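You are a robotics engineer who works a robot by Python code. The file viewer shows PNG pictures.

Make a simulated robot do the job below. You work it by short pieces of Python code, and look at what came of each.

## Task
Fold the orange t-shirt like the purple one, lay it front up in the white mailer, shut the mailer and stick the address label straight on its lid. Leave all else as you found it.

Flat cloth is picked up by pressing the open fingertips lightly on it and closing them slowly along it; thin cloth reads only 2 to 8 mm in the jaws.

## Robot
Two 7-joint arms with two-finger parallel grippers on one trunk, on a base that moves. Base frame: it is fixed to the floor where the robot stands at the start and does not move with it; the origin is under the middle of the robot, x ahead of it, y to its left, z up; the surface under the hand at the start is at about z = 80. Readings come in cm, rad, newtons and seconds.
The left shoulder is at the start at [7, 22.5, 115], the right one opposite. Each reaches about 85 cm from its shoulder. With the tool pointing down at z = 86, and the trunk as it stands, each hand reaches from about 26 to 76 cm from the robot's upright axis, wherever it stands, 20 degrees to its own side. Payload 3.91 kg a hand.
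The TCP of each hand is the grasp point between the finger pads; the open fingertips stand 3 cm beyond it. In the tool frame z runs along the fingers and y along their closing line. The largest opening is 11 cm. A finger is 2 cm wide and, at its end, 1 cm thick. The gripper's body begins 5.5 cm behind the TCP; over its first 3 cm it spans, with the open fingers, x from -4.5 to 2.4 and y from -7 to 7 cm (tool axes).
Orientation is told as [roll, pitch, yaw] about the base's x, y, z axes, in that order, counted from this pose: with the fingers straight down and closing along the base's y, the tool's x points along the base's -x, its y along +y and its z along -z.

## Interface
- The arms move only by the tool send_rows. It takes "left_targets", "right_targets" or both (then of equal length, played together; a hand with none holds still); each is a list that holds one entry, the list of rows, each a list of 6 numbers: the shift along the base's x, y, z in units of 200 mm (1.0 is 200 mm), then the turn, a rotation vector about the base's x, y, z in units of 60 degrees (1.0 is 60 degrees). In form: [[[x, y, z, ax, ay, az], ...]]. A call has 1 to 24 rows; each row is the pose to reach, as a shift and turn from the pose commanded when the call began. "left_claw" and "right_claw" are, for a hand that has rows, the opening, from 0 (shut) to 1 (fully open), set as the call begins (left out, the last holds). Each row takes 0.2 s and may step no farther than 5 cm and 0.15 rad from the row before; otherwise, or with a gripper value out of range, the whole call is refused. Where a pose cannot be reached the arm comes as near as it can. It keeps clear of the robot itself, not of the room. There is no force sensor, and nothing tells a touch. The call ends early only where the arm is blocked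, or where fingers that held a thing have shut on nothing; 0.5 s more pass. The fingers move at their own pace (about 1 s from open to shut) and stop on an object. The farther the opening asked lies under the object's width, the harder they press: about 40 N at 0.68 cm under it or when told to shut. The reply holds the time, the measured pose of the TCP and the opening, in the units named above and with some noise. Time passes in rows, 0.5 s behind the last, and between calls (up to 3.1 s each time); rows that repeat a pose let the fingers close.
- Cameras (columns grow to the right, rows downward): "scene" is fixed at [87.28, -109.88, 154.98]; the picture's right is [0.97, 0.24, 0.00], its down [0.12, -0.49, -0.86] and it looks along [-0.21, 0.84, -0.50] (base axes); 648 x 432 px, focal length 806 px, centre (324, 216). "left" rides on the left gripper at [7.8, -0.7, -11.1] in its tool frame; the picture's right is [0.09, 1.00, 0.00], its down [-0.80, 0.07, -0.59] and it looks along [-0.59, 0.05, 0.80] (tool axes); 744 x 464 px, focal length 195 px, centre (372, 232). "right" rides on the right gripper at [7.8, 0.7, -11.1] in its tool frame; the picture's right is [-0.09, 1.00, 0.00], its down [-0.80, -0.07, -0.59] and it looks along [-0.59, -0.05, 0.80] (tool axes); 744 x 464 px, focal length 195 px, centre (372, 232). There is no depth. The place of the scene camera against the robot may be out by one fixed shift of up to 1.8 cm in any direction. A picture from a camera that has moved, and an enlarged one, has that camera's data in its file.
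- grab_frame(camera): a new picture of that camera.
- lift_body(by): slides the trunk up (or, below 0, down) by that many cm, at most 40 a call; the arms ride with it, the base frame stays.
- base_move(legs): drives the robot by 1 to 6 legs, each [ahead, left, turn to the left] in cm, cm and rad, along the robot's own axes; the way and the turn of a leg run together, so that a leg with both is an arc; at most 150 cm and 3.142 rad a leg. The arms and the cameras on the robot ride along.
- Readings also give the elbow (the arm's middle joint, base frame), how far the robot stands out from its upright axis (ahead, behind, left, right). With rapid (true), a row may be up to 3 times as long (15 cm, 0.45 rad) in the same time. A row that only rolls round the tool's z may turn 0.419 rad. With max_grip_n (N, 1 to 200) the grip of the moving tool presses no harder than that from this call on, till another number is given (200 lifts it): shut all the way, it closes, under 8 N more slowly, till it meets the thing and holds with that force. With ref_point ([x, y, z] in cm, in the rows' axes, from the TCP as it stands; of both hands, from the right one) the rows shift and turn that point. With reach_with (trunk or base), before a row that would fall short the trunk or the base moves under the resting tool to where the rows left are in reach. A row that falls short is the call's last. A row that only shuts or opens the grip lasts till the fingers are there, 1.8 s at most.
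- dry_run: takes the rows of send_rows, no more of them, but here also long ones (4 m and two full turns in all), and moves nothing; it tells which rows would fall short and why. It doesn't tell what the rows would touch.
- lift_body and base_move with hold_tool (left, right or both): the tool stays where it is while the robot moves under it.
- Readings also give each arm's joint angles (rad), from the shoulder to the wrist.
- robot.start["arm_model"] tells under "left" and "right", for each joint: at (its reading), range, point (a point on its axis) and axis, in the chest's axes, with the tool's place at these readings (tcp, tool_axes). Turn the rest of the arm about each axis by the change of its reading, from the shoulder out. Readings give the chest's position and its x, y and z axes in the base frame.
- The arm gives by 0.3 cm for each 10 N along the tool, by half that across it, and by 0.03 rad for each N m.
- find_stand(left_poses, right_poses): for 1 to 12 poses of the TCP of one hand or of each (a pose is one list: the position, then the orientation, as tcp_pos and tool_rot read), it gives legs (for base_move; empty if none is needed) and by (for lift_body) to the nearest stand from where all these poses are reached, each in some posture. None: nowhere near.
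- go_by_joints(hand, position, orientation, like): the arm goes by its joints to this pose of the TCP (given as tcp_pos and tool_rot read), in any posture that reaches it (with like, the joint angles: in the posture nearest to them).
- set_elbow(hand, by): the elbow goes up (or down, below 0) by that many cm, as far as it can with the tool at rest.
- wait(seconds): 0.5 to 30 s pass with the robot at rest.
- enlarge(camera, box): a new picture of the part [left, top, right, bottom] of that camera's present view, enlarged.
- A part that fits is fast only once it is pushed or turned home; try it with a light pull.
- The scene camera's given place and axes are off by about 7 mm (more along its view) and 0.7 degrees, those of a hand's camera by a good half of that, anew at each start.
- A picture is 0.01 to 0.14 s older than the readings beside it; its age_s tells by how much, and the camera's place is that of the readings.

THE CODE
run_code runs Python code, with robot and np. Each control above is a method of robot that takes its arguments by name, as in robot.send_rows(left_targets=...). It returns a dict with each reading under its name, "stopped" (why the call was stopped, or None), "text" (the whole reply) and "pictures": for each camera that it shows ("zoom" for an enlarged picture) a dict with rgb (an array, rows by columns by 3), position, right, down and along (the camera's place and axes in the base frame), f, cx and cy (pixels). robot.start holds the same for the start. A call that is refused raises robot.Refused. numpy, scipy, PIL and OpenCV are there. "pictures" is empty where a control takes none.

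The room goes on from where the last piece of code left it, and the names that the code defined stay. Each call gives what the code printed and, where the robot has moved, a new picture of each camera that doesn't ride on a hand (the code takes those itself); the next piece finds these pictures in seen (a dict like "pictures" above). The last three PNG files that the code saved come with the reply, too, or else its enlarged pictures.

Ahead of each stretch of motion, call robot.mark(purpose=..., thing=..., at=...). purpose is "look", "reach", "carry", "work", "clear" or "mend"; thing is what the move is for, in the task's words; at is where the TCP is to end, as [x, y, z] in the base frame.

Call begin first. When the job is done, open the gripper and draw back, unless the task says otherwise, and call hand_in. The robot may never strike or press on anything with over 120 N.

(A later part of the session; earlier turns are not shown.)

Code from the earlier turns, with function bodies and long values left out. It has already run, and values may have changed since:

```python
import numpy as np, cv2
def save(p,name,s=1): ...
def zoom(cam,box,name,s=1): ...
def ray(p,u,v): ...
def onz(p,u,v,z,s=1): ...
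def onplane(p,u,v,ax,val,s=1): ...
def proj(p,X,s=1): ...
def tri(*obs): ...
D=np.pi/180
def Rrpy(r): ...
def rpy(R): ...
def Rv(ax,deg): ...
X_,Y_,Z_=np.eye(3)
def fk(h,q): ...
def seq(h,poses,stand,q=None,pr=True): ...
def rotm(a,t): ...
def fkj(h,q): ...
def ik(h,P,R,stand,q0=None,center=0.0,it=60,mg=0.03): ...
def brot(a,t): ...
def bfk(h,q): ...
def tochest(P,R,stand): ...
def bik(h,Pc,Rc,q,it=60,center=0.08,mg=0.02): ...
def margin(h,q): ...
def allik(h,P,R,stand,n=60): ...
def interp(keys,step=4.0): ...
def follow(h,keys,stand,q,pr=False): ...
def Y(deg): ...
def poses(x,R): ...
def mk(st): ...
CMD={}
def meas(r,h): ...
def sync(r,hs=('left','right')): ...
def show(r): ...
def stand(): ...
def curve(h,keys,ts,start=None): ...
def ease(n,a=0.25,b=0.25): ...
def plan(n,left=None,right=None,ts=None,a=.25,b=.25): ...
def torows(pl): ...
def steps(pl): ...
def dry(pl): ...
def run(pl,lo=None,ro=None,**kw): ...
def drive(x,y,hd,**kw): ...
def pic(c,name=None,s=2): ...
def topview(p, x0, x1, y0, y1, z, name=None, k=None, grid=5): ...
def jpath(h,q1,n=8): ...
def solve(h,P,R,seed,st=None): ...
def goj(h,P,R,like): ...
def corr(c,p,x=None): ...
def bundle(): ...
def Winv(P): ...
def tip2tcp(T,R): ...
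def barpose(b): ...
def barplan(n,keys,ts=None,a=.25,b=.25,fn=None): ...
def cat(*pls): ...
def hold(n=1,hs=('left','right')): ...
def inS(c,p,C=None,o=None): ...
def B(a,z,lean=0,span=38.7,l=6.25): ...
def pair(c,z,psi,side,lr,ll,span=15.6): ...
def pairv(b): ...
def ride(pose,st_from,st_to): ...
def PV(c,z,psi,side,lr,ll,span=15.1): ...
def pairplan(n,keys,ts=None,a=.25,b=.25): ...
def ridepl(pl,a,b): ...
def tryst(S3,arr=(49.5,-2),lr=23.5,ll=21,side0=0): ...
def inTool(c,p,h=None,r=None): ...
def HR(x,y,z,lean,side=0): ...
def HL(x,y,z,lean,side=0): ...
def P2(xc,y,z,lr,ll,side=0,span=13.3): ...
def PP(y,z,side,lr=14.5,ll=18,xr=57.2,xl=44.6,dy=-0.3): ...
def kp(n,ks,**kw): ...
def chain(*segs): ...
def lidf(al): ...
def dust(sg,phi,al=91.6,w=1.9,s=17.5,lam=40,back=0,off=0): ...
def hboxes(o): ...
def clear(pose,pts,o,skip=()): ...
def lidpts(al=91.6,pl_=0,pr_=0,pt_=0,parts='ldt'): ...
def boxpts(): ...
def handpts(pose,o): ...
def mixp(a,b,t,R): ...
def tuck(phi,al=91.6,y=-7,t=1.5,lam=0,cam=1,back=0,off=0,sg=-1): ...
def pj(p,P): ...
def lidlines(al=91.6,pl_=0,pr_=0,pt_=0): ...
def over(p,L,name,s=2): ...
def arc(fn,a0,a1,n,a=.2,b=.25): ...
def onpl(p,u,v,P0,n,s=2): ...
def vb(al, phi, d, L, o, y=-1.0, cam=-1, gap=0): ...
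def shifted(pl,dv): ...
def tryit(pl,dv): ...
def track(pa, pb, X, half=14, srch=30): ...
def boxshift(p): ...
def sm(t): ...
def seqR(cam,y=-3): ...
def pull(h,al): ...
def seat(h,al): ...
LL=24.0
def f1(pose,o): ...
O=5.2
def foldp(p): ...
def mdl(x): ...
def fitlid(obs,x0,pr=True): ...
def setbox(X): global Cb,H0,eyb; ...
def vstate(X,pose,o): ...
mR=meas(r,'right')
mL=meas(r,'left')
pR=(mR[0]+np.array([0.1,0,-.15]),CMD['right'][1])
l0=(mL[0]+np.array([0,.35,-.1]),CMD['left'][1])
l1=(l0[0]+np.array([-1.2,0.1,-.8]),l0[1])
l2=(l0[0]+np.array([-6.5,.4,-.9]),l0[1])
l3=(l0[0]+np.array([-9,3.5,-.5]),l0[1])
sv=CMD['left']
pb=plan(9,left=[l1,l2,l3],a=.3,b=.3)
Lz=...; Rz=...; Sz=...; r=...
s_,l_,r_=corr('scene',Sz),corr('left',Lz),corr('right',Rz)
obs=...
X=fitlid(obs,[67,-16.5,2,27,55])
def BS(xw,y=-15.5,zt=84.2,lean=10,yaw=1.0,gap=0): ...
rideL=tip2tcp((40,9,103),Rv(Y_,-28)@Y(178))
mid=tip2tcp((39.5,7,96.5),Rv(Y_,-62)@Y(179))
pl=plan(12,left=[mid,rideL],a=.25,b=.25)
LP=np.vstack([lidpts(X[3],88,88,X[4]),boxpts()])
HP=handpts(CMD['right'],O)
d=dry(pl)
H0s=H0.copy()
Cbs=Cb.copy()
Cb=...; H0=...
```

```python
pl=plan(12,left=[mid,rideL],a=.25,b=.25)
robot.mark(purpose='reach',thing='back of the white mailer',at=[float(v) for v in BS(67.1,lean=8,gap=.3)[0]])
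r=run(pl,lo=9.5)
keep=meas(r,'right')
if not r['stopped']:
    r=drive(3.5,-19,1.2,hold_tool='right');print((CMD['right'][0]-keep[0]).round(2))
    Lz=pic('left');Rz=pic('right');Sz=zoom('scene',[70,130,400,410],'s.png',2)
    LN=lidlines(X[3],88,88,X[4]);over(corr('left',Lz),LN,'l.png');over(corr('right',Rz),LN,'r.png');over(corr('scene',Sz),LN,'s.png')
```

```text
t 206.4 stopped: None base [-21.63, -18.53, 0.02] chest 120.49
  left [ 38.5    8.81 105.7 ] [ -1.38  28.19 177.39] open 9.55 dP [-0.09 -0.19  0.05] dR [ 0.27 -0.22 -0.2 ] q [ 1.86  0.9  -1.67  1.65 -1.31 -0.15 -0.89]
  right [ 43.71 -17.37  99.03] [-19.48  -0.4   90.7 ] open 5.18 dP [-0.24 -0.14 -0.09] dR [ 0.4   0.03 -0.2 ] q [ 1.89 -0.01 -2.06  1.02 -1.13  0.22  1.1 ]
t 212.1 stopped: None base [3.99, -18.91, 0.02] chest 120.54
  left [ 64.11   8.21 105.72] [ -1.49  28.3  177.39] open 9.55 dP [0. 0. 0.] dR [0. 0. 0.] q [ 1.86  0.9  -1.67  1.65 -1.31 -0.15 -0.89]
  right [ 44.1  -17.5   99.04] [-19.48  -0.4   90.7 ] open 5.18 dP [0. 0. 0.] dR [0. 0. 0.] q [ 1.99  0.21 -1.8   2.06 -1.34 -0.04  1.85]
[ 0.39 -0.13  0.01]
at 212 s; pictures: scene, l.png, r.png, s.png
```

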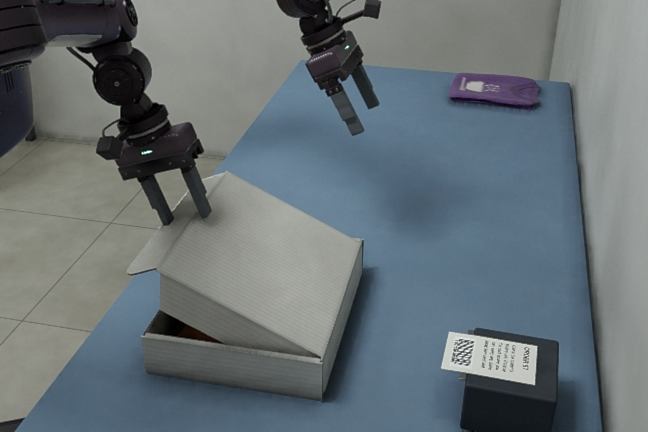

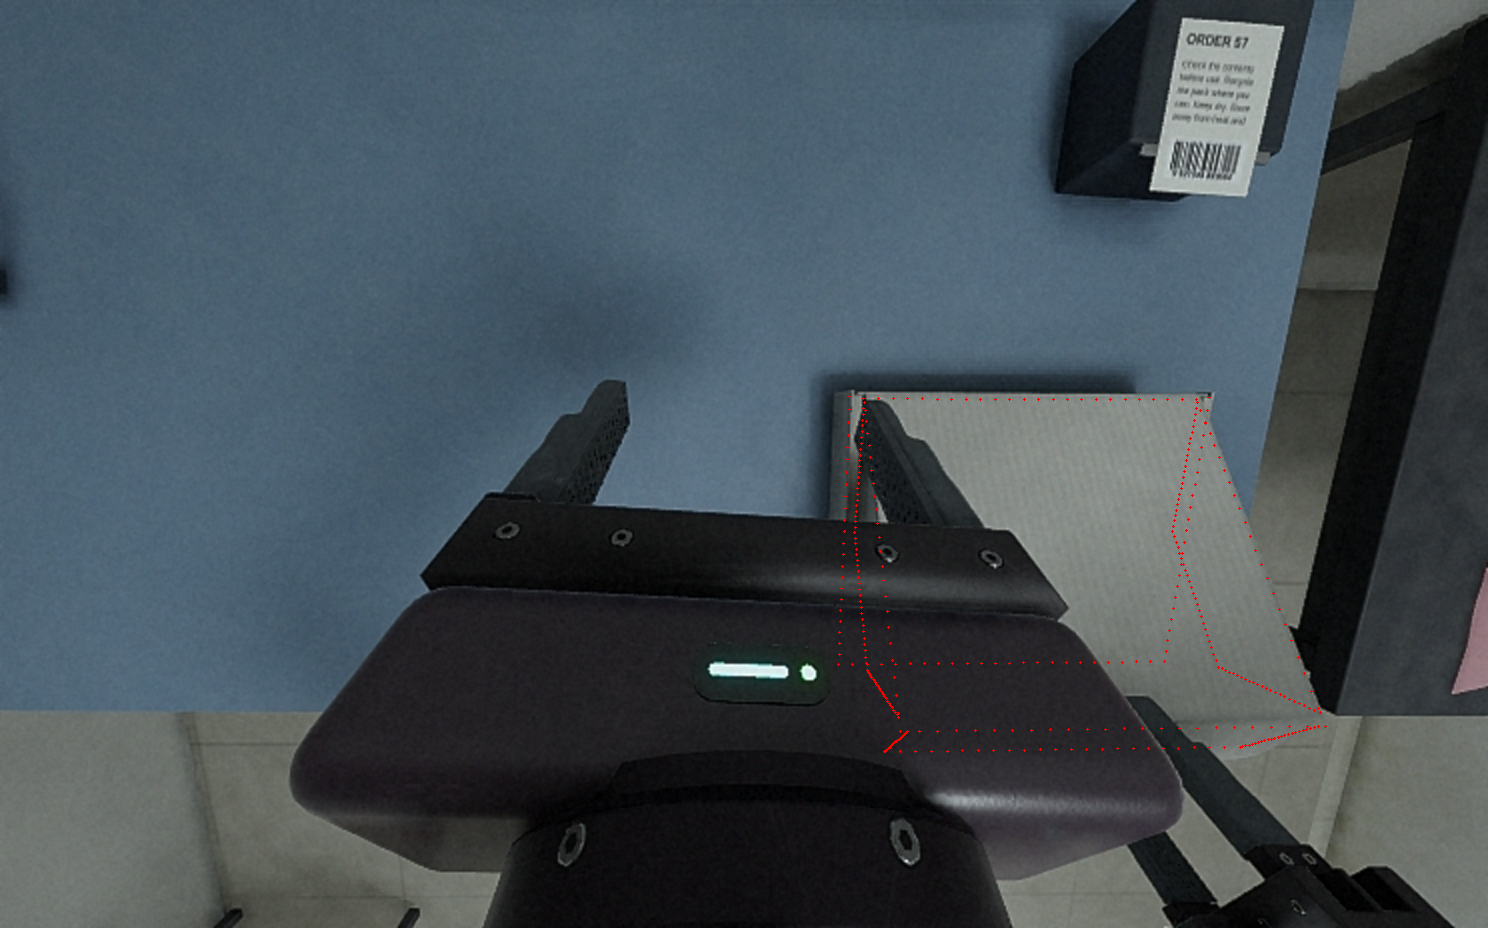

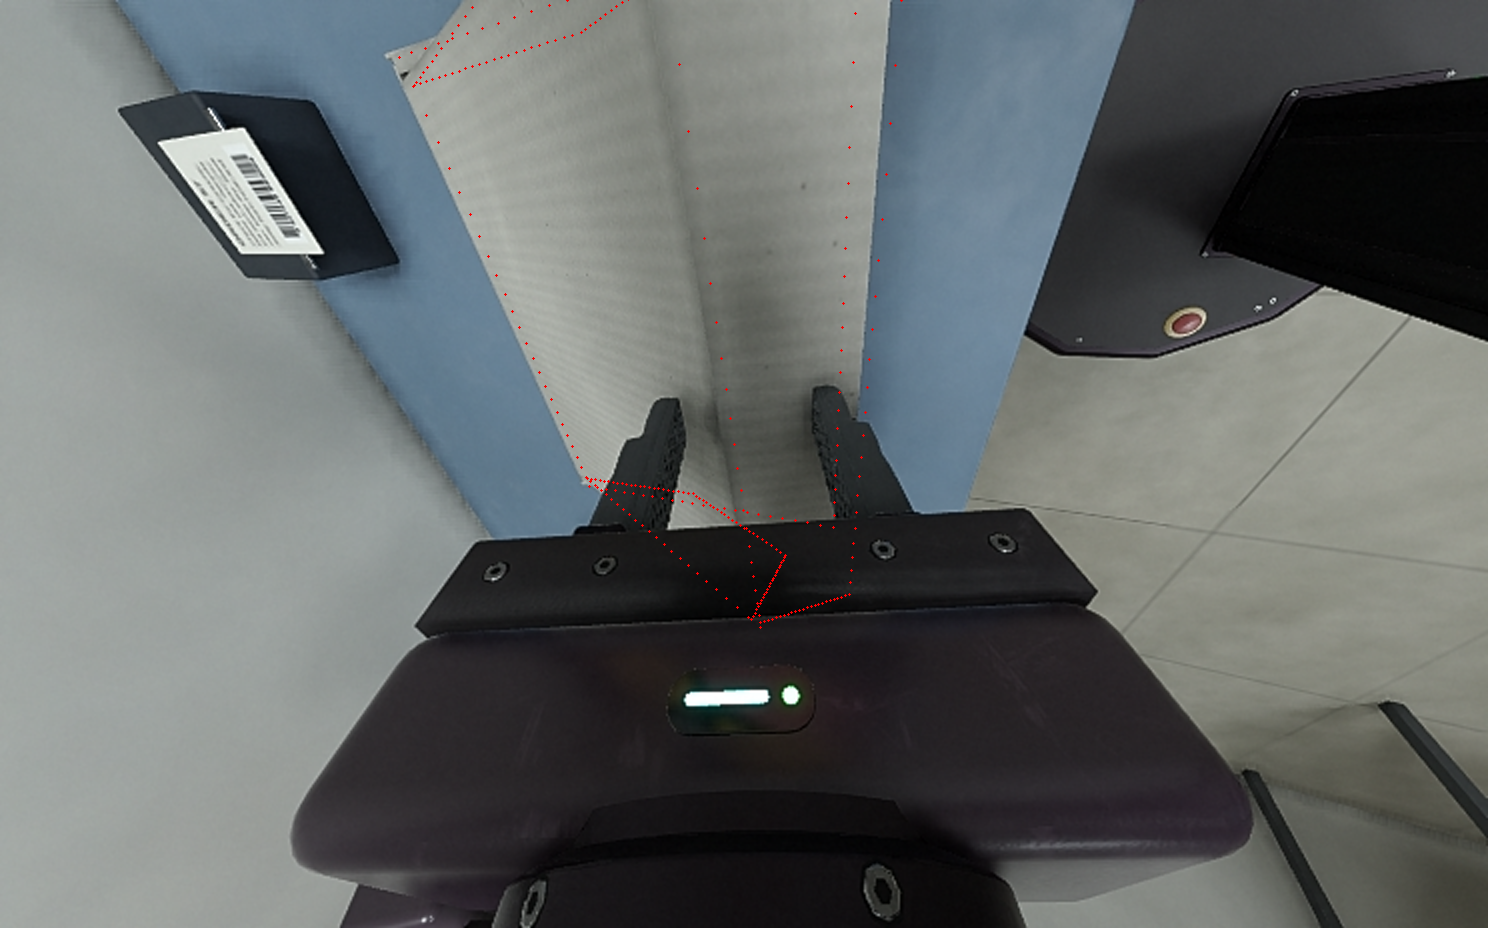

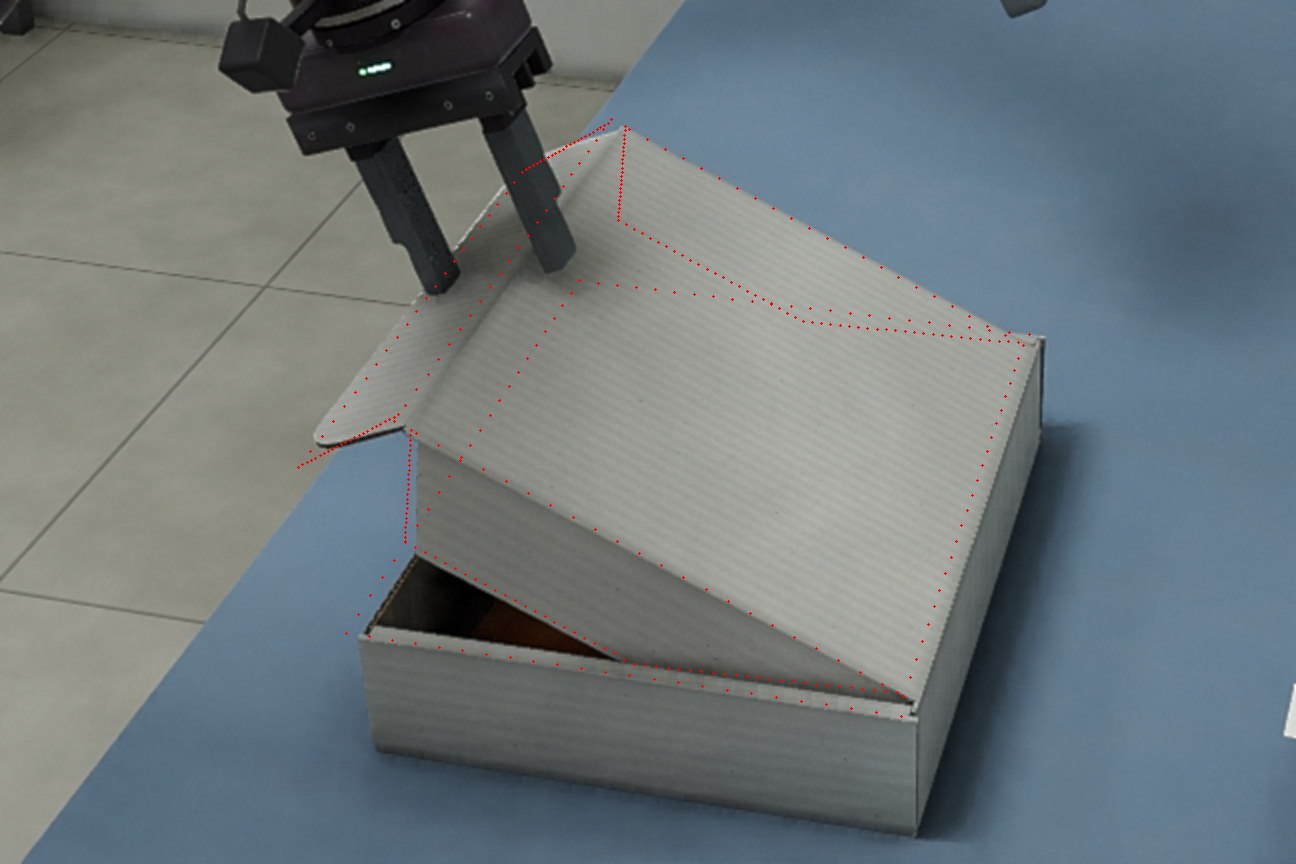

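```python
s_,l_,r_=corr('scene',Sz),corr('left',Lz),corr('right',Rz)
obs=[(s_,'lidR',403,427,1),(s_,'lidL',624,128,1),(s_,'BR',918,719,1),(s_,'BL',1046,337,1),(s_,'FR',359,637,1),(s_,'FRb',376,750,1),(s_,'BRb',917,838,1),(l_,'BL',852,390,1),(l_,'BR',1215,393,1),(r_,'BR',385,54,1),(r_,'crease',648,10,1),(r_,'crease',709,340,1),(r_,'tip',890,5,1),(r_,'tip',861,380,1),(s_,'tip',350,390,1)]
X=fitlid(obs,[67.5,-16.5,2,25,52]);setbox(X);vstate(X,meas(r,'right'),O)
xw=X[0]+.13-np.sin(X[2]*D)*(-16-X[1])
kl=[tip2tcp((69,-6,99),Rv(Y_,-18)@Y(180)),BS(xw,y=-16,zt=90,lean=9,gap=1.2,yaw=1.5),BS(xw,y=-16,lean=8,gap=.35,yaw=1.5)]
pl=plan(15,left=kl,a=.25,b=.3)
LP=np.vstack([lidpts(X[3],88,88,X[4]),boxpts()]);HP=handpts(CMD['right'],O)
print([(clear(p,LP,9.5)[0],clear(p,HP,9.5)[0]) for p in pl['left']]);d=dry(pl)
if 'every row' in d['text'] and min(clear(p,LP,9.5)[0] for p in pl['left'])>0.15:
    r=run(pl)
    Lz=pic('left');Rz=pic('right');Sz=zoom('scene',[70,130,400,410],'s.png',2)
    LN=lidlines(X[3],88,88,X[4]);over(corr('left',Lz),LN,'l.png');over(corr('right',Rz),LN,'r.png');over(corr('scene',Sz),LN,'s.png')
```

```text
fit [ 67.67 -16.36   1.78  25.25  50.75] res [ 0.13 -0.03 -0.13 -0.03  0.04  0.1  -0.08 -0.07 -0.05 -0.11 -0.04 -0.04
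  0.    0.    0.   -0.07 -0.08 -0.04 -0.1  -0.05 -0.03  0.16  0.06 -0.01
  0.23  0.09 -0.1  -0.11  0.07 -0.15 -0.12  0.08  0.    0.03 -0.01]
rear finger gap 0.73 s 22.7 | front finger gap -0.06 d 3.66 y -0.46
[(13.9, 17.0), (13.6, 15.9), (13.3, 14.8), (13.0, 14.0), (12.4, 13.7), (11.7, 12.9), (10.9, 12.4), (9.6, 11.8), (8.0, 11.8), (6.1, 12.2), (4.1, 12.7), (2.1, 12.7), (0.8, 12.5), (0.5, 12.4), (0.5, 12.3)]
 step left 3.35 0.035
every row is in reach
t 216.2 stopped: None base [3.98, -18.91, 0.02] chest 120.6
  left [ 69.13 -15.96  87.44] [   0.      8.02 -178.53] open 9.55 dP [0.06 0.02 0.13] dR [ 0.   -0.02 -0.03] q [ 1.57 -0.19 -2.11  0.52 -1.17  0.36 -0.74]
  right [ 44.1  -17.63  99.03] [-19.48  -0.52  90.7 ] open 5.18 dP [ 0.   -0.13 -0.01] dR [0.11 0.   0.  ] q [ 1.99  0.21 -1.8   2.06 -1.34 -0.04  1.85]
at 216 s; pictures: scene, l.png, r.png, s.png
```

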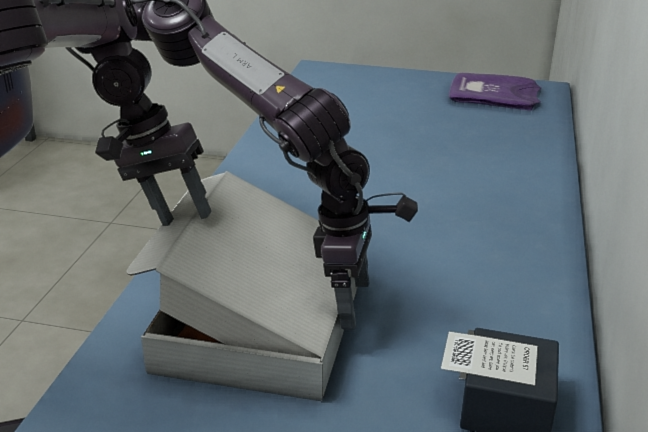

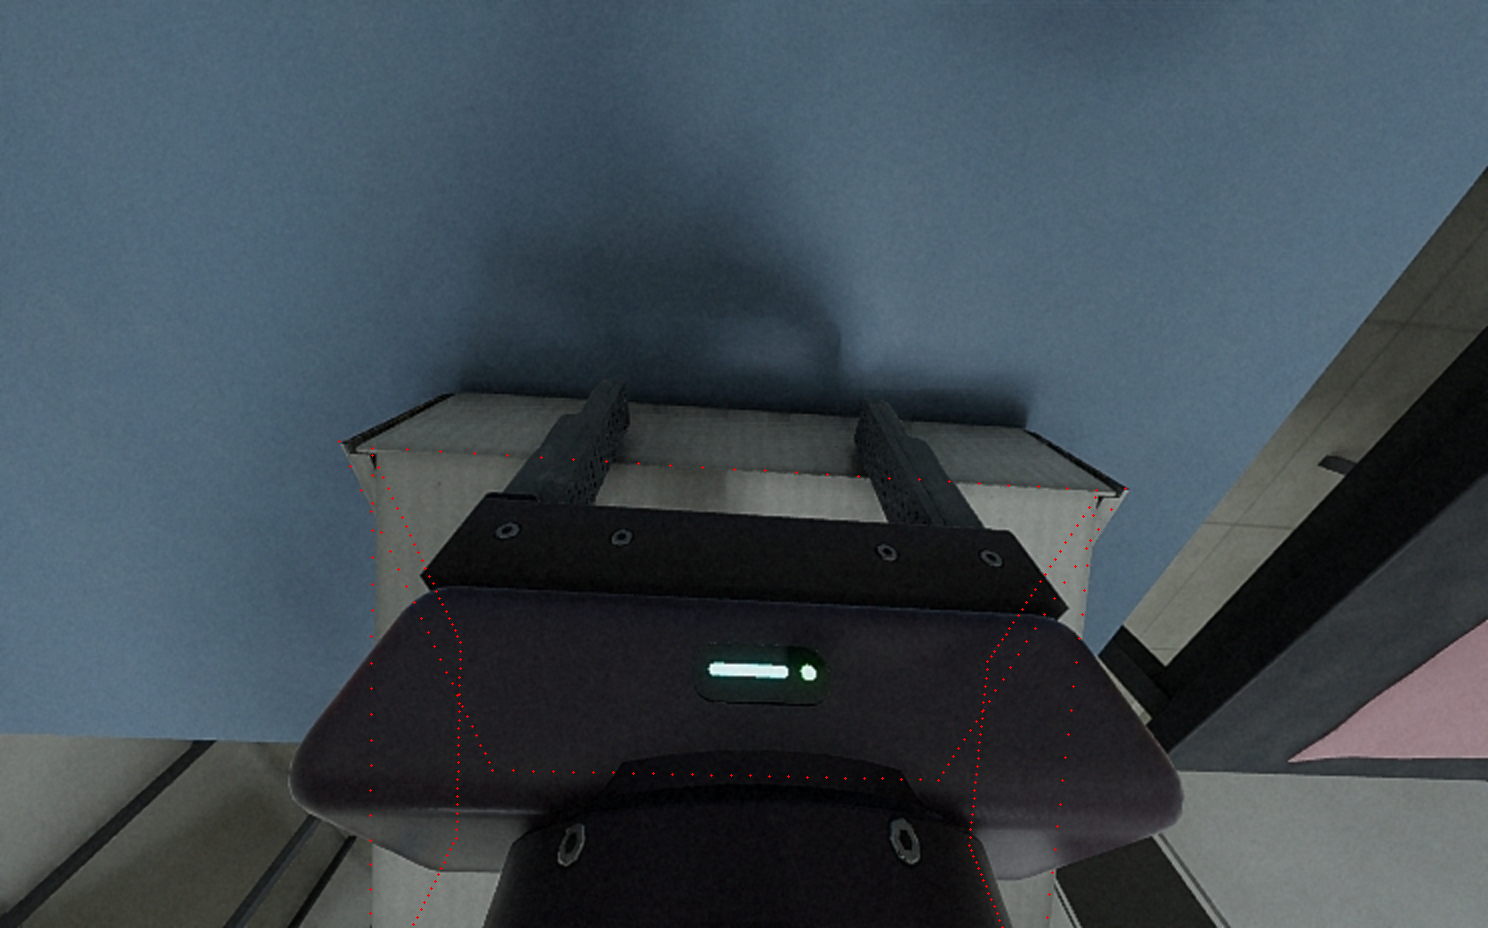

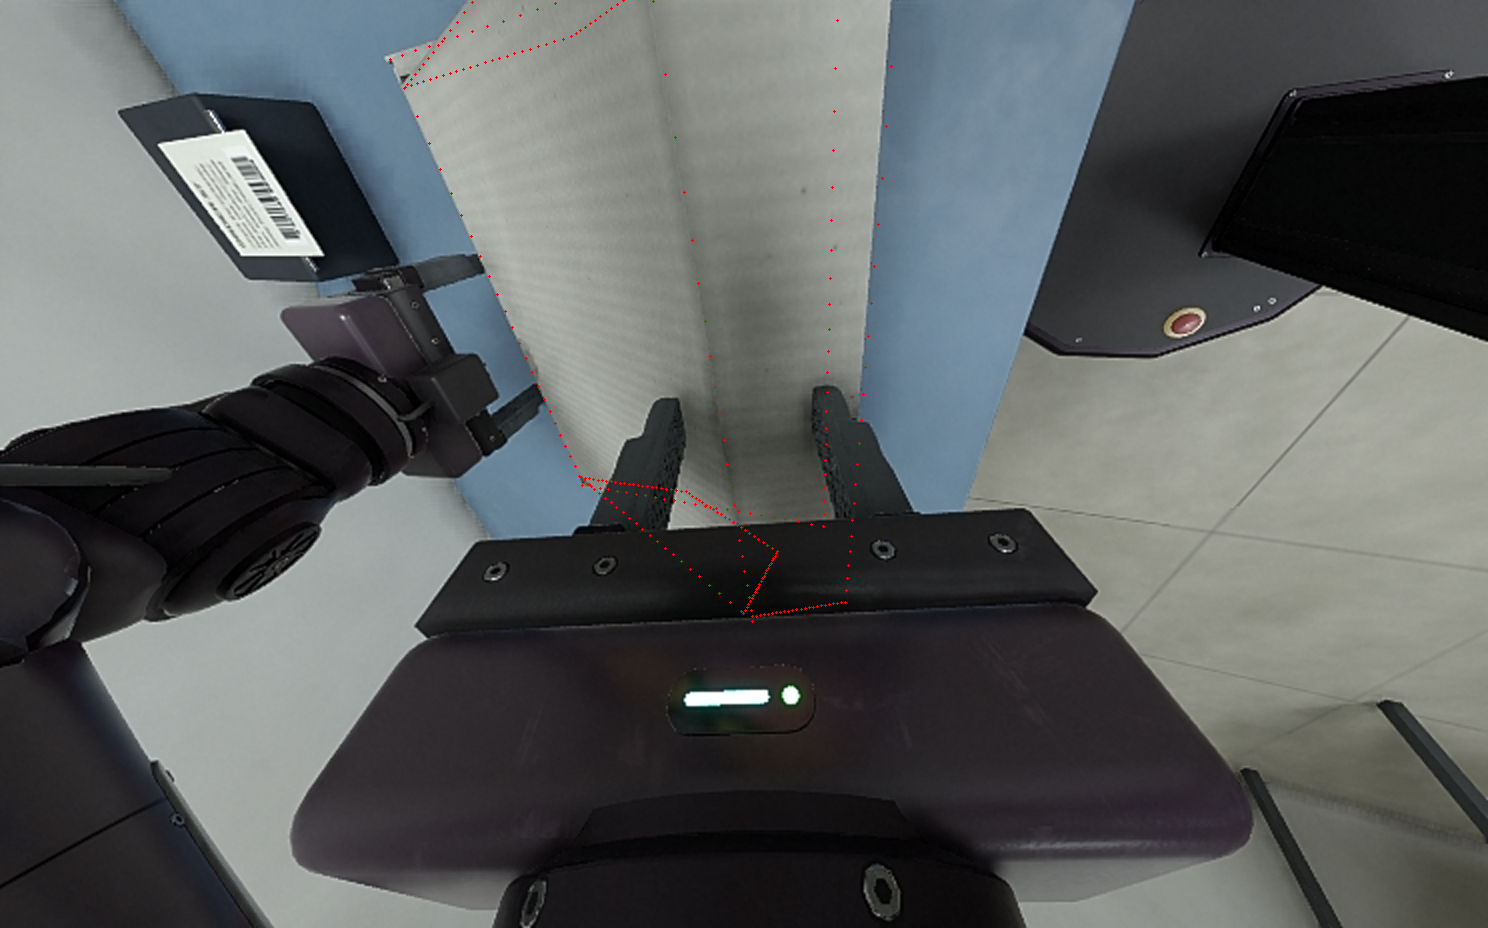

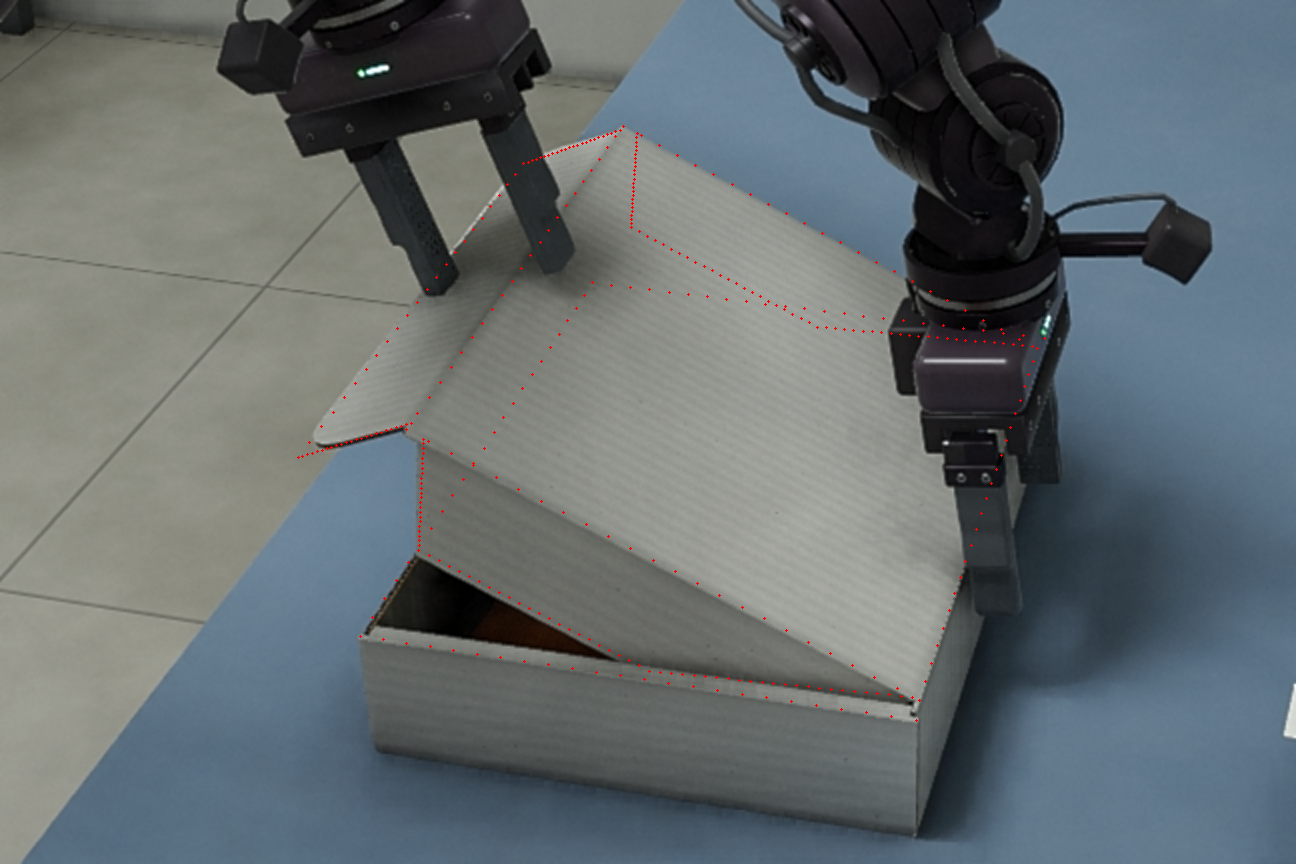

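```python
from scipy.optimize import brentq
X0=X.copy();X1=np.array([64.3,-16.5,1.2,19,106]);DD=3.7
def vsol(Xk,gap1=0.1,y=-.6,o=O,d=DD):
    setbox(Xk);es,en,ey=lidf(Xk[3])
    L=brentq(lambda L:-(f1(vb(Xk[3],Xk[4],d,L,o,y=y),o)[0]-H0)@en-.15-gap1,-20,70)
    return vb(Xk[3],Xk[4],d,L,o,y=y),L
n=16;E_=ease(n,.25,.3);Lp=[];Rp=[]
for s in E_:
    t=max(0,(s-.08)/.92);Xk=X0+(X1-X0)*t;Xk[4]=X0[4]+(X1[4]-X0[4])*(0.25*np.sqrt(t)+.75*t)
    p,L=vsol(Xk,gap1=.7+(.1-.7)*t);Rp.append(p)
    Lp.append(BS(Xk[0]+.13-np.sin(Xk[2]*D)*(-16-Xk[1]),y=-16,lean=8,gap=.35*(1-min(1,s/.08))-.05,yaw=1.5+(1.2-1.5)*t))
    print(Xk.round(1),round(L,1),p[0].round(2))
print(CMD['right'][0])
pl={'left':Lp,'right':Rp};d=dry(pl)
```

```text
[ 67.7 -16.4   1.8  25.3  50.7] 18.9 [ 44.08 -17.69  99.06]
[ 67.7 -16.4   1.8  25.3  50.7] 18.9 [ 44.08 -17.69  99.06]
[ 67.5 -16.4   1.7  25.   55.7] 21.9 [ 43.83 -17.69  98.72]
[ 67.2 -16.4   1.7  24.4  61.1] 24.8 [ 43.46 -17.69  98.26]
[ 67.  -16.4   1.7  23.9  66. ] 27.1 [ 43.14 -17.68  97.81]
[ 66.7 -16.4   1.6  23.4  70.7] 28.9 [ 42.87 -17.67  97.39]
[ 66.4 -16.4   1.6  22.9  75.2] 30.3 [ 42.64 -17.66  96.98]
[ 66.1 -16.4   1.5  22.3  79.6] 31.2 [ 42.46 -17.65  96.59]
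[ 65.8 -16.4   1.5  21.8  84. ] 31.7 [ 42.32 -17.64  96.23]
[ 65.5 -16.5   1.4  21.3  88.3] 31.9 [ 42.21 -17.62  95.88]
[ 65.2 -16.5   1.4  20.7  92.5] 31.7 [ 42.15 -17.61  95.55]
[ 64.9 -16.5   1.3  20.2  96.6] 31.1 [ 42.11 -17.6   95.24]
[ 64.7 -16.5   1.3  19.7 100.4] 30.3 [ 42.1  -17.58  94.97]
[ 64.5 -16.5   1.2  19.3 103.4] 29.5 [ 42.1  -17.57  94.77]
[ 64.3 -16.5   1.2  19.1 105.3] 28.9 [ 42.11 -17.57  94.65]
[ 64.3 -16.5   1.2  19.  106. ] 28.7 [ 42.12 -17.56  94.61]
[ 44.1  -17.5   99.04]
 step left 0.29 0.0
 step right 0.59 0.052
every row is in reach
at 216 s; pictures: scene
```

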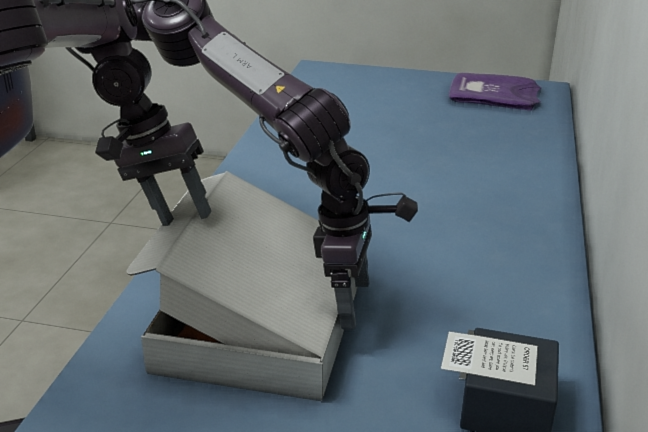

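```python
Rp=[]
for s in E_:
    t=max(0,(s-.08)/.92);Xk=X0+(X1-X0)*t;Xk[4]=X0[4]+(X1[4]-X0[4])*(0.25*np.sqrt(t)+.75*t)
    p,L=vsol(Xk,gap1=.7+(.1-.7)*t,y=-.45);Rp.append(vb(Xk[3],Xk[4],DD,min(max(L,19.5),29),O,y=-.45))
pl={'left':Lp,'right':Rp};d=dry(pl)
if 'every row' in d['text']:
    robot.mark(purpose='work',thing='tuck flap of the white mailer',at=[float(v) for v in Rp[-1][0]])
    r=run(pl);setbox(X1)
    Lz=pic('left');Rz=pic('right');Sz=zoom('scene',[70,160,370,410],'s.png',2)
    LN=lidlines(X1[3],88,88,X1[4]);over(corr('left',Lz),LN,'l.png');over(corr('right',Rz),LN,'r.png');over(corr('scene',Sz),LN,'s.png')
```

```text
step left 0.29 0.0
 step right 0.59 0.051
every row is in reach
t 219.7 stopped: None base [3.98, -18.91, 0.02] chest 120.52
  left [ 65.57 -15.82  87.64] [   0.11    8.48 -178.3 ] open 9.52 dP [0.28 0.16 0.33] dR [-0.1  -0.48  0.48] q [ 1.62  0.   -1.98  0.91 -1.18  0.17 -0.59]
  right [ 41.87 -17.49  94.67] [-28.59   0.11  91.39] open 5.25 dP [-0.25 -0.08  0.06] dR [-0.12  0.14  0.19] q [ 2.05  0.03 -1.98  2.17 -1.24 -0.25  2.09]
at 220 s; pictures: scene, l.png, r.png, s.png
```

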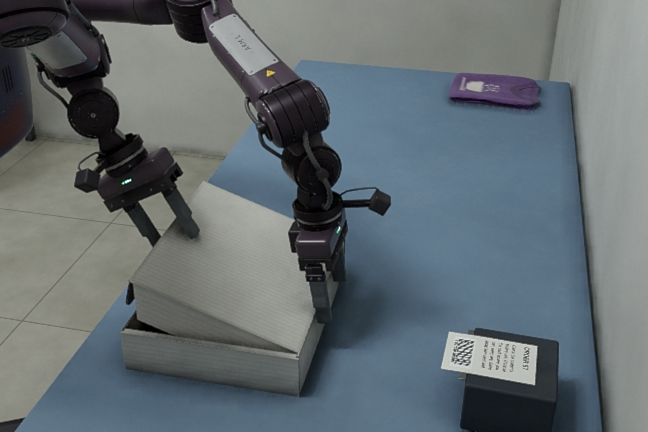

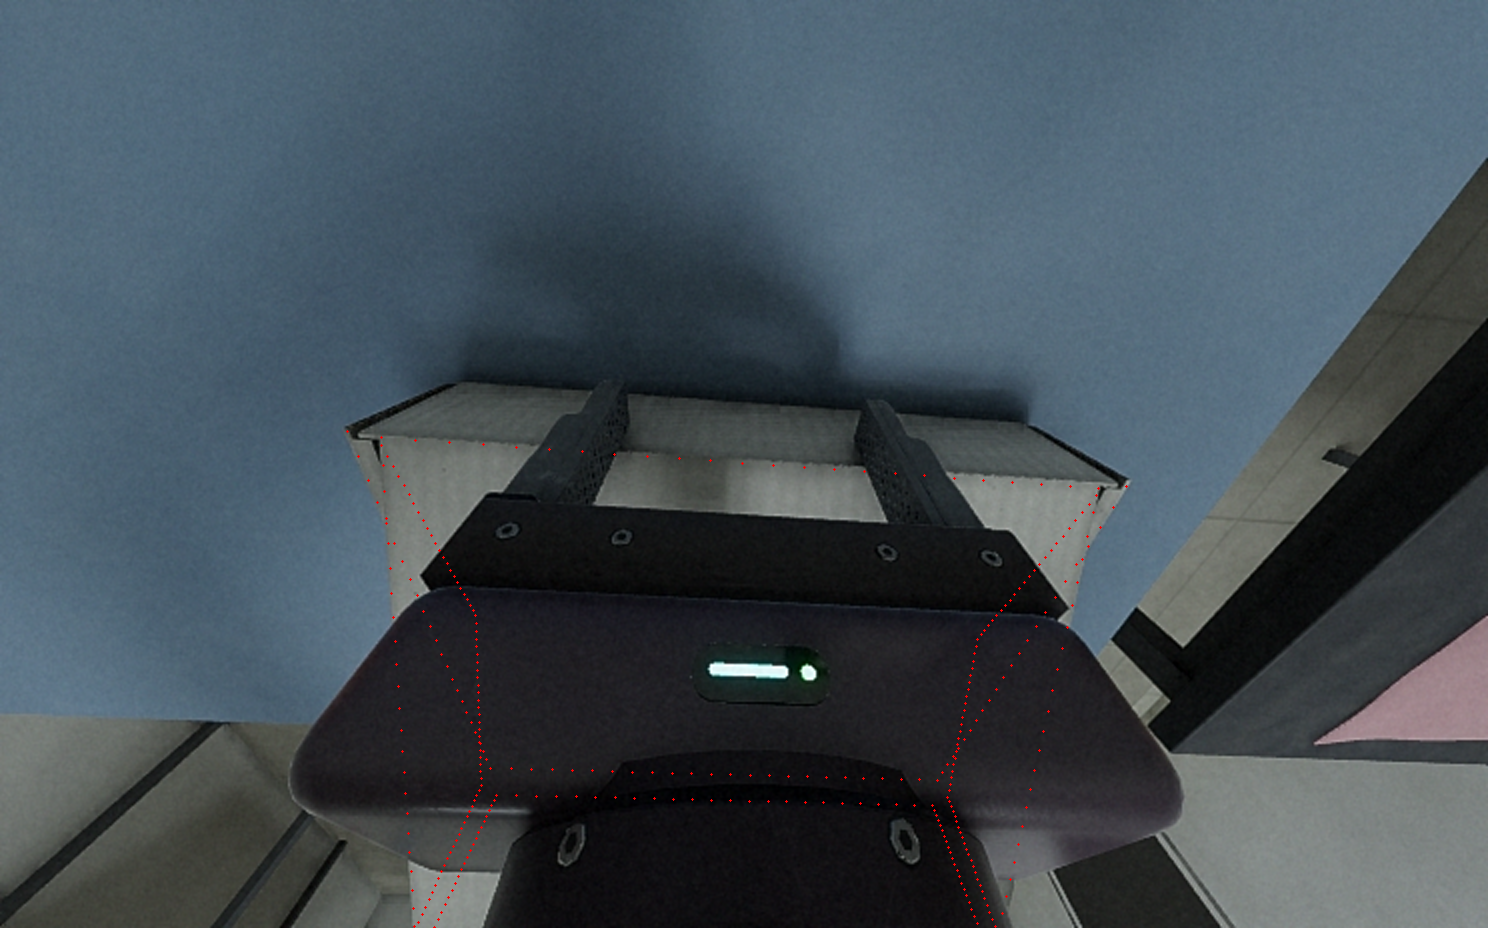

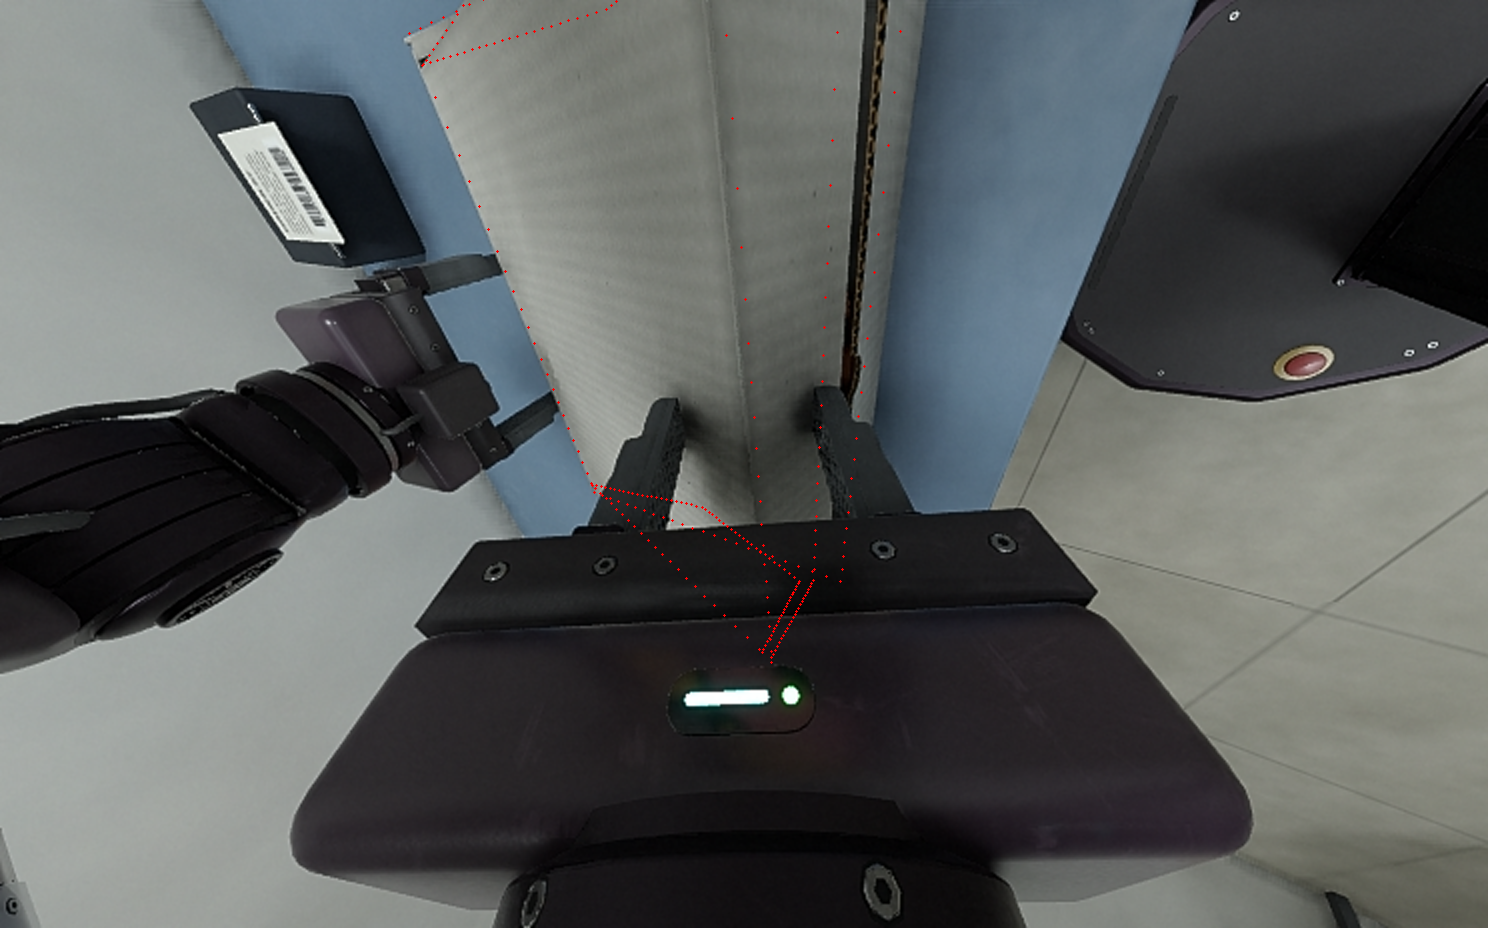

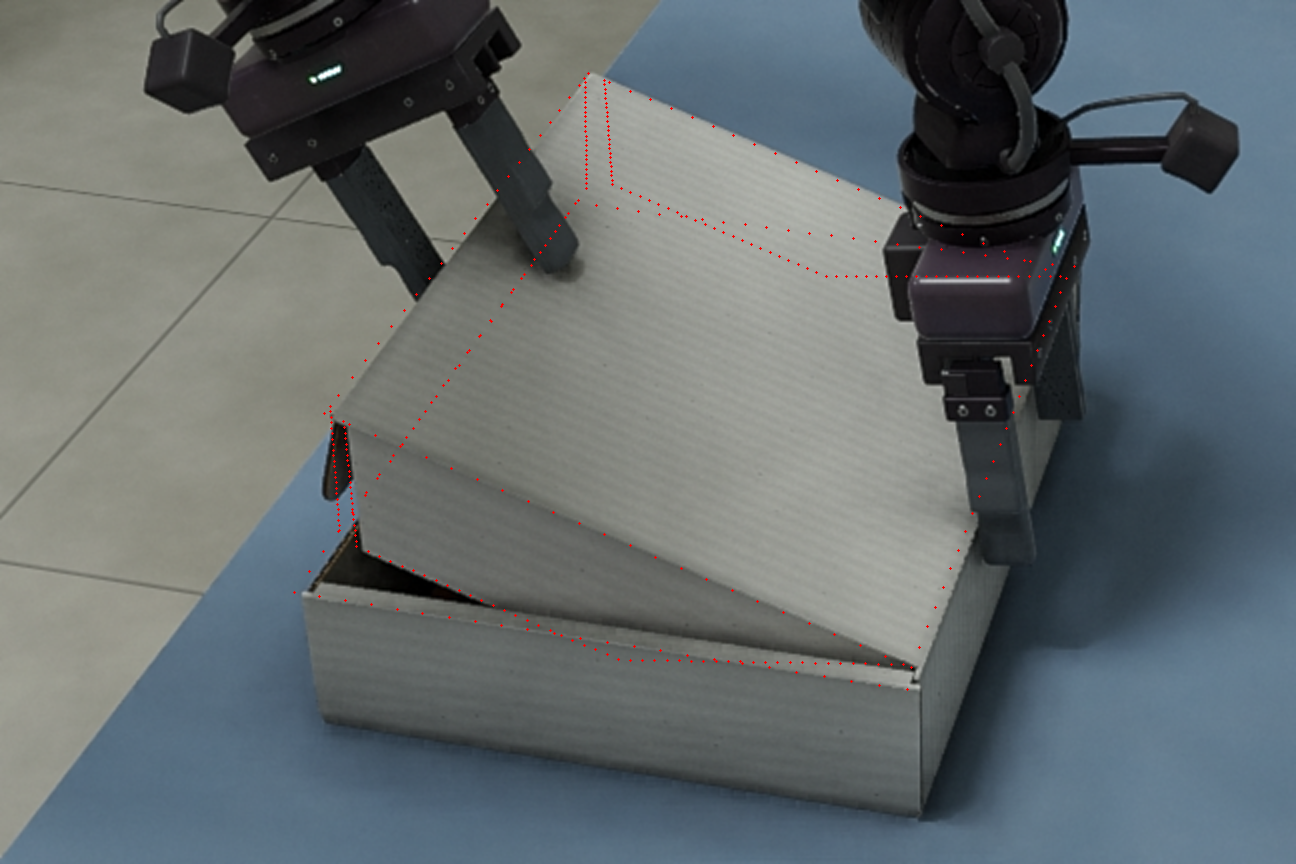

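```python
Rz2=zoom('right',[330,0,500,230],'r.png',2);Sz2=zoom('scene',[105,265,165,345],'s.png',2)
s_,l_,r_=corr('scene',Sz),corr('left',Lz),corr('right',Rz)
obs=[(s_,'lidR',334,418,1),(s_,'lidL',589,73,1),(s_,'BR',921,688,1),(s_,'FR',303,593,1),(s_,'FRb',325,722,1),(s_,'BRb',921,818,1),(l_,'BL',345,428,1),(l_,'BR',1129,483,1),(r_,'BR',403,37,1),(r_,'crease',708,10,2),(r_,'crease',742,340,2),(r_,'tip',865,5,2),(r_,'tip',842,370,2),(r_,'fw',888,10,1),(r_,'fw',862,340,1)]
X=fitlid(obs,[64.4,-16.5,1.2,19,100]);setbox(X);vstate(X,meas(r,'right'),O)
a=X[3]*D;f=X[4]*D;print('tip radius',np.hypot(LL+5.65*np.cos(f)+.15*np.sin(f),5.65*np.sin(f)-.15*np.cos(f)))
```

```text
fit [ 64.57 -16.29   1.81  18.83  94.5 ] res [-0.01  0.    0.01  0.1   0.   -0.07 -0.06 -0.02 -0.01  0.02 -0.07 -0.09
 -0.1  -0.1  -0.04 -0.02 -0.06 -0.06  0.01  0.1   0.1   0.18  0.03 -0.12
 -0.04  0.12 -0.11 -0.06  0.08  0.    0.   -0.1   0.01]
rear finger gap 0.04 s 20.1 | front finger gap -0.2 d 3.65 y -0.52
tip radius 24.36900889578999
at 220 s; pictures: r.png, s.png
```

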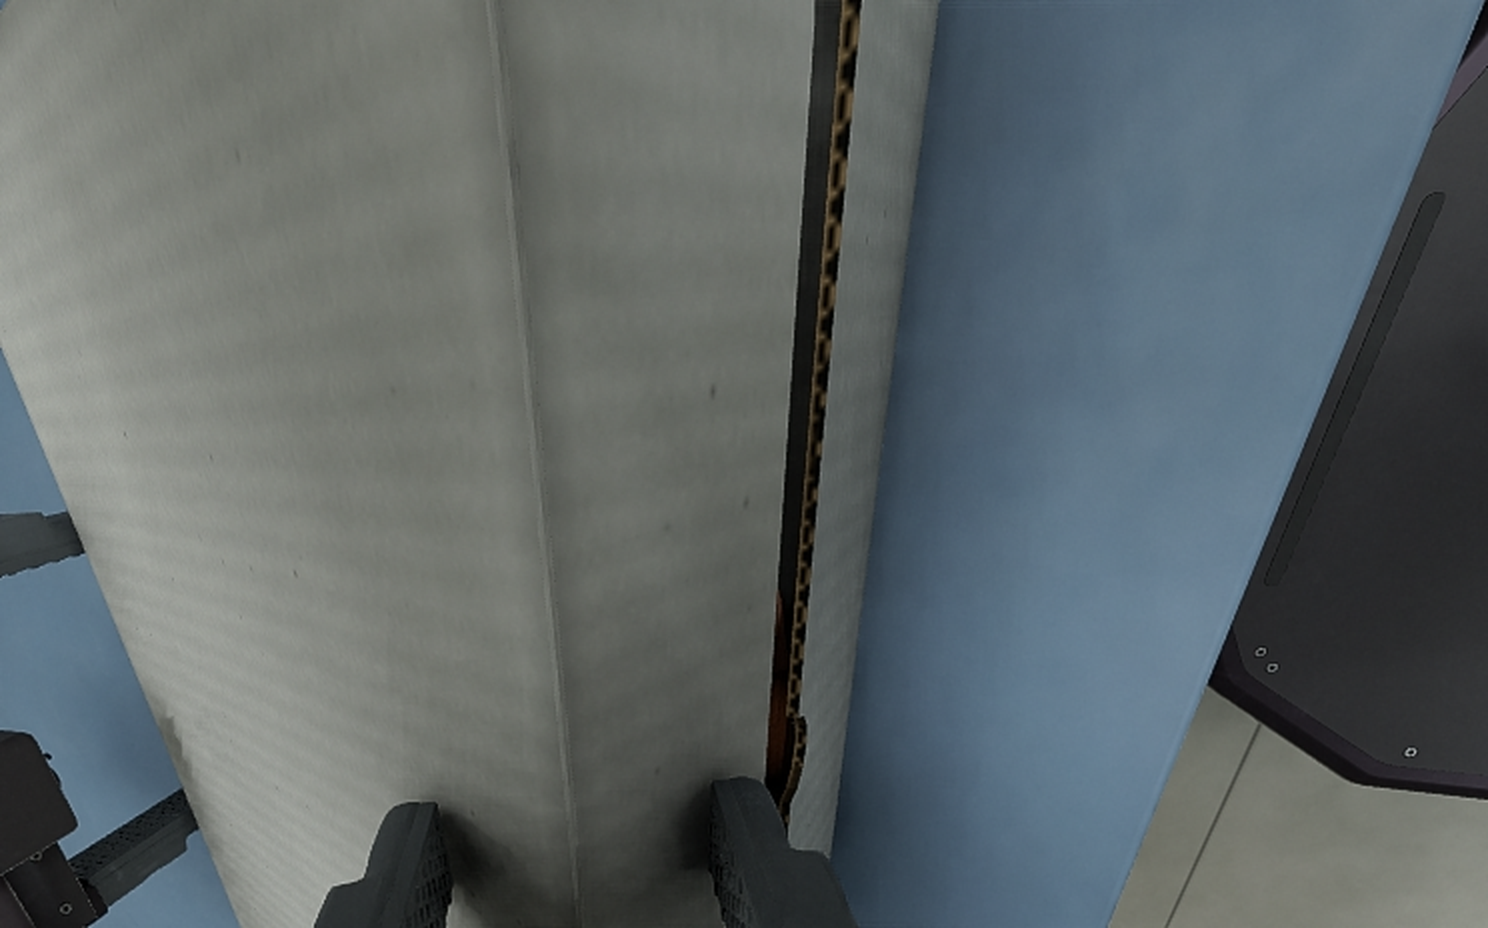

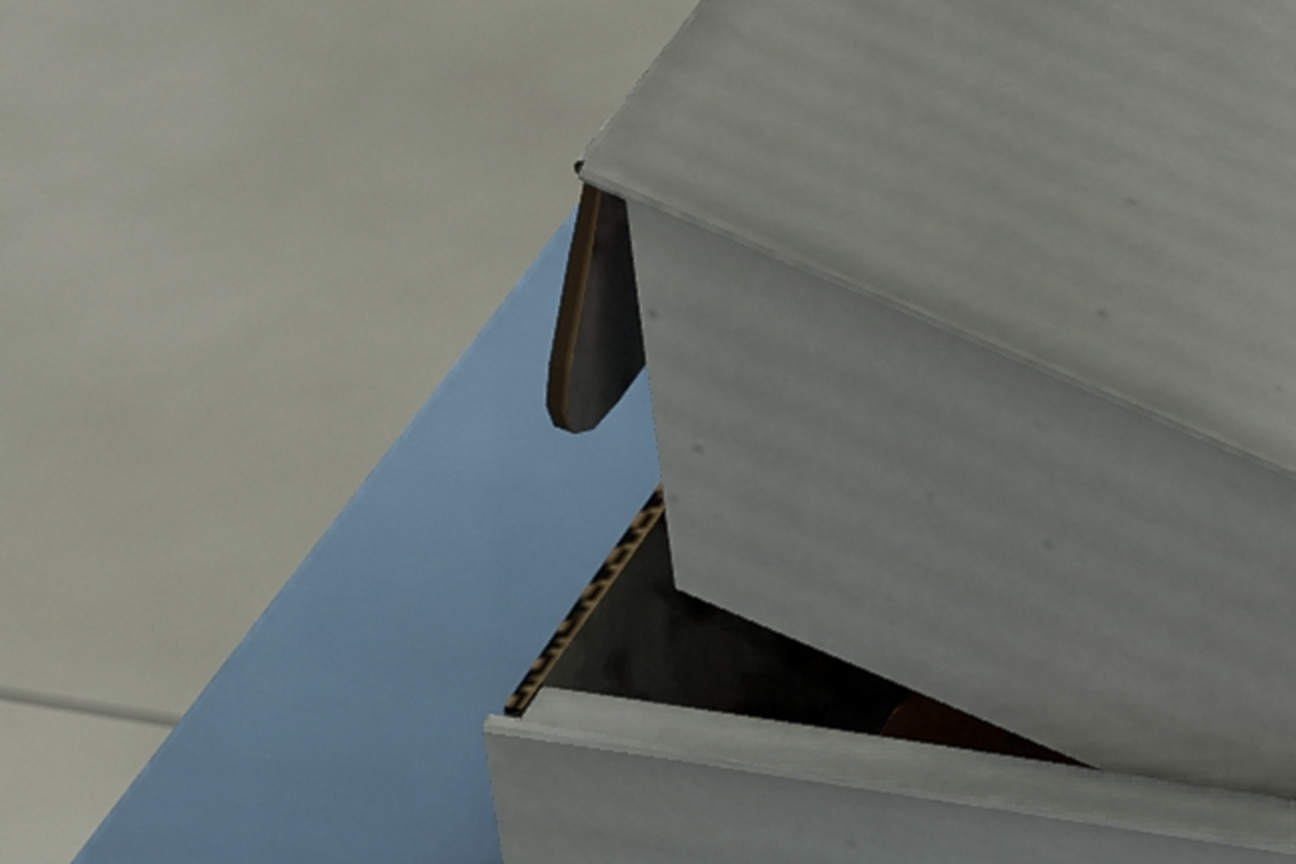

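```python
Xa=X.copy();ref=vb(Xa[3],Xa[4],3.65,29,O,y=-.5);off=CMD['right'][0]-ref[0];print(off)
def vrel(al,ph,gap1=0.0):
    Xk=Xa.copy();Xk[3]=al;Xk[4]=ph;p,L=vsol(Xk,gap1=gap1,y=-.5,d=3.65)
    return (p[0]+off,Rv(Z_,1.2-Xa[2])@p[1]),L
print([vrel(*a)[1] for a in ((18.83,94.5),(17,103),(12.3,105))])
kk=[vrel(17,103,.05)[0],vrel(12.3,105,.03)[0]]
pl=plan(9,right=kk,a=.25,b=.3);d=dry(pl)
if 'every row' in d['text']:
    r=run(pl)
    Rz=pic('right');Rz2=zoom('right',[330,0,500,230],'r.png',2);Sz=zoom('scene',[70,160,370,410],'s0.png',2);Sz2=zoom('scene',[105,265,165,345],'s.png',2)
```

```text
[ 0.46  0.1  -0.12]
[28.129268019297843, 28.994074930692022, 33.28731137799344]
 step right 0.39 0.014
every row is in reach
t 221.8 stopped: None base [3.98, -18.91, 0.02] chest 120.51
  left [ 65.5  -15.81  87.63] [   0.11    8.42 -178.3 ] open 9.55 dP [0.21 0.17 0.32] dR [-0.1  -0.43  0.48] q [ 1.62 -0.   -1.98  0.91 -1.18  0.17 -0.59]
  right [ 41.85 -17.51  91.93] [-33.52  -0.11  91.62] open 5.21 dP [-0.28 -0.1   0.05] dR [0.11 0.25 0.42] q [ 1.99 -0.06 -2.06  2.15 -1.25 -0.4   2.19]
at 222 s; pictures: scene, r.png, s0.png, s.png
```

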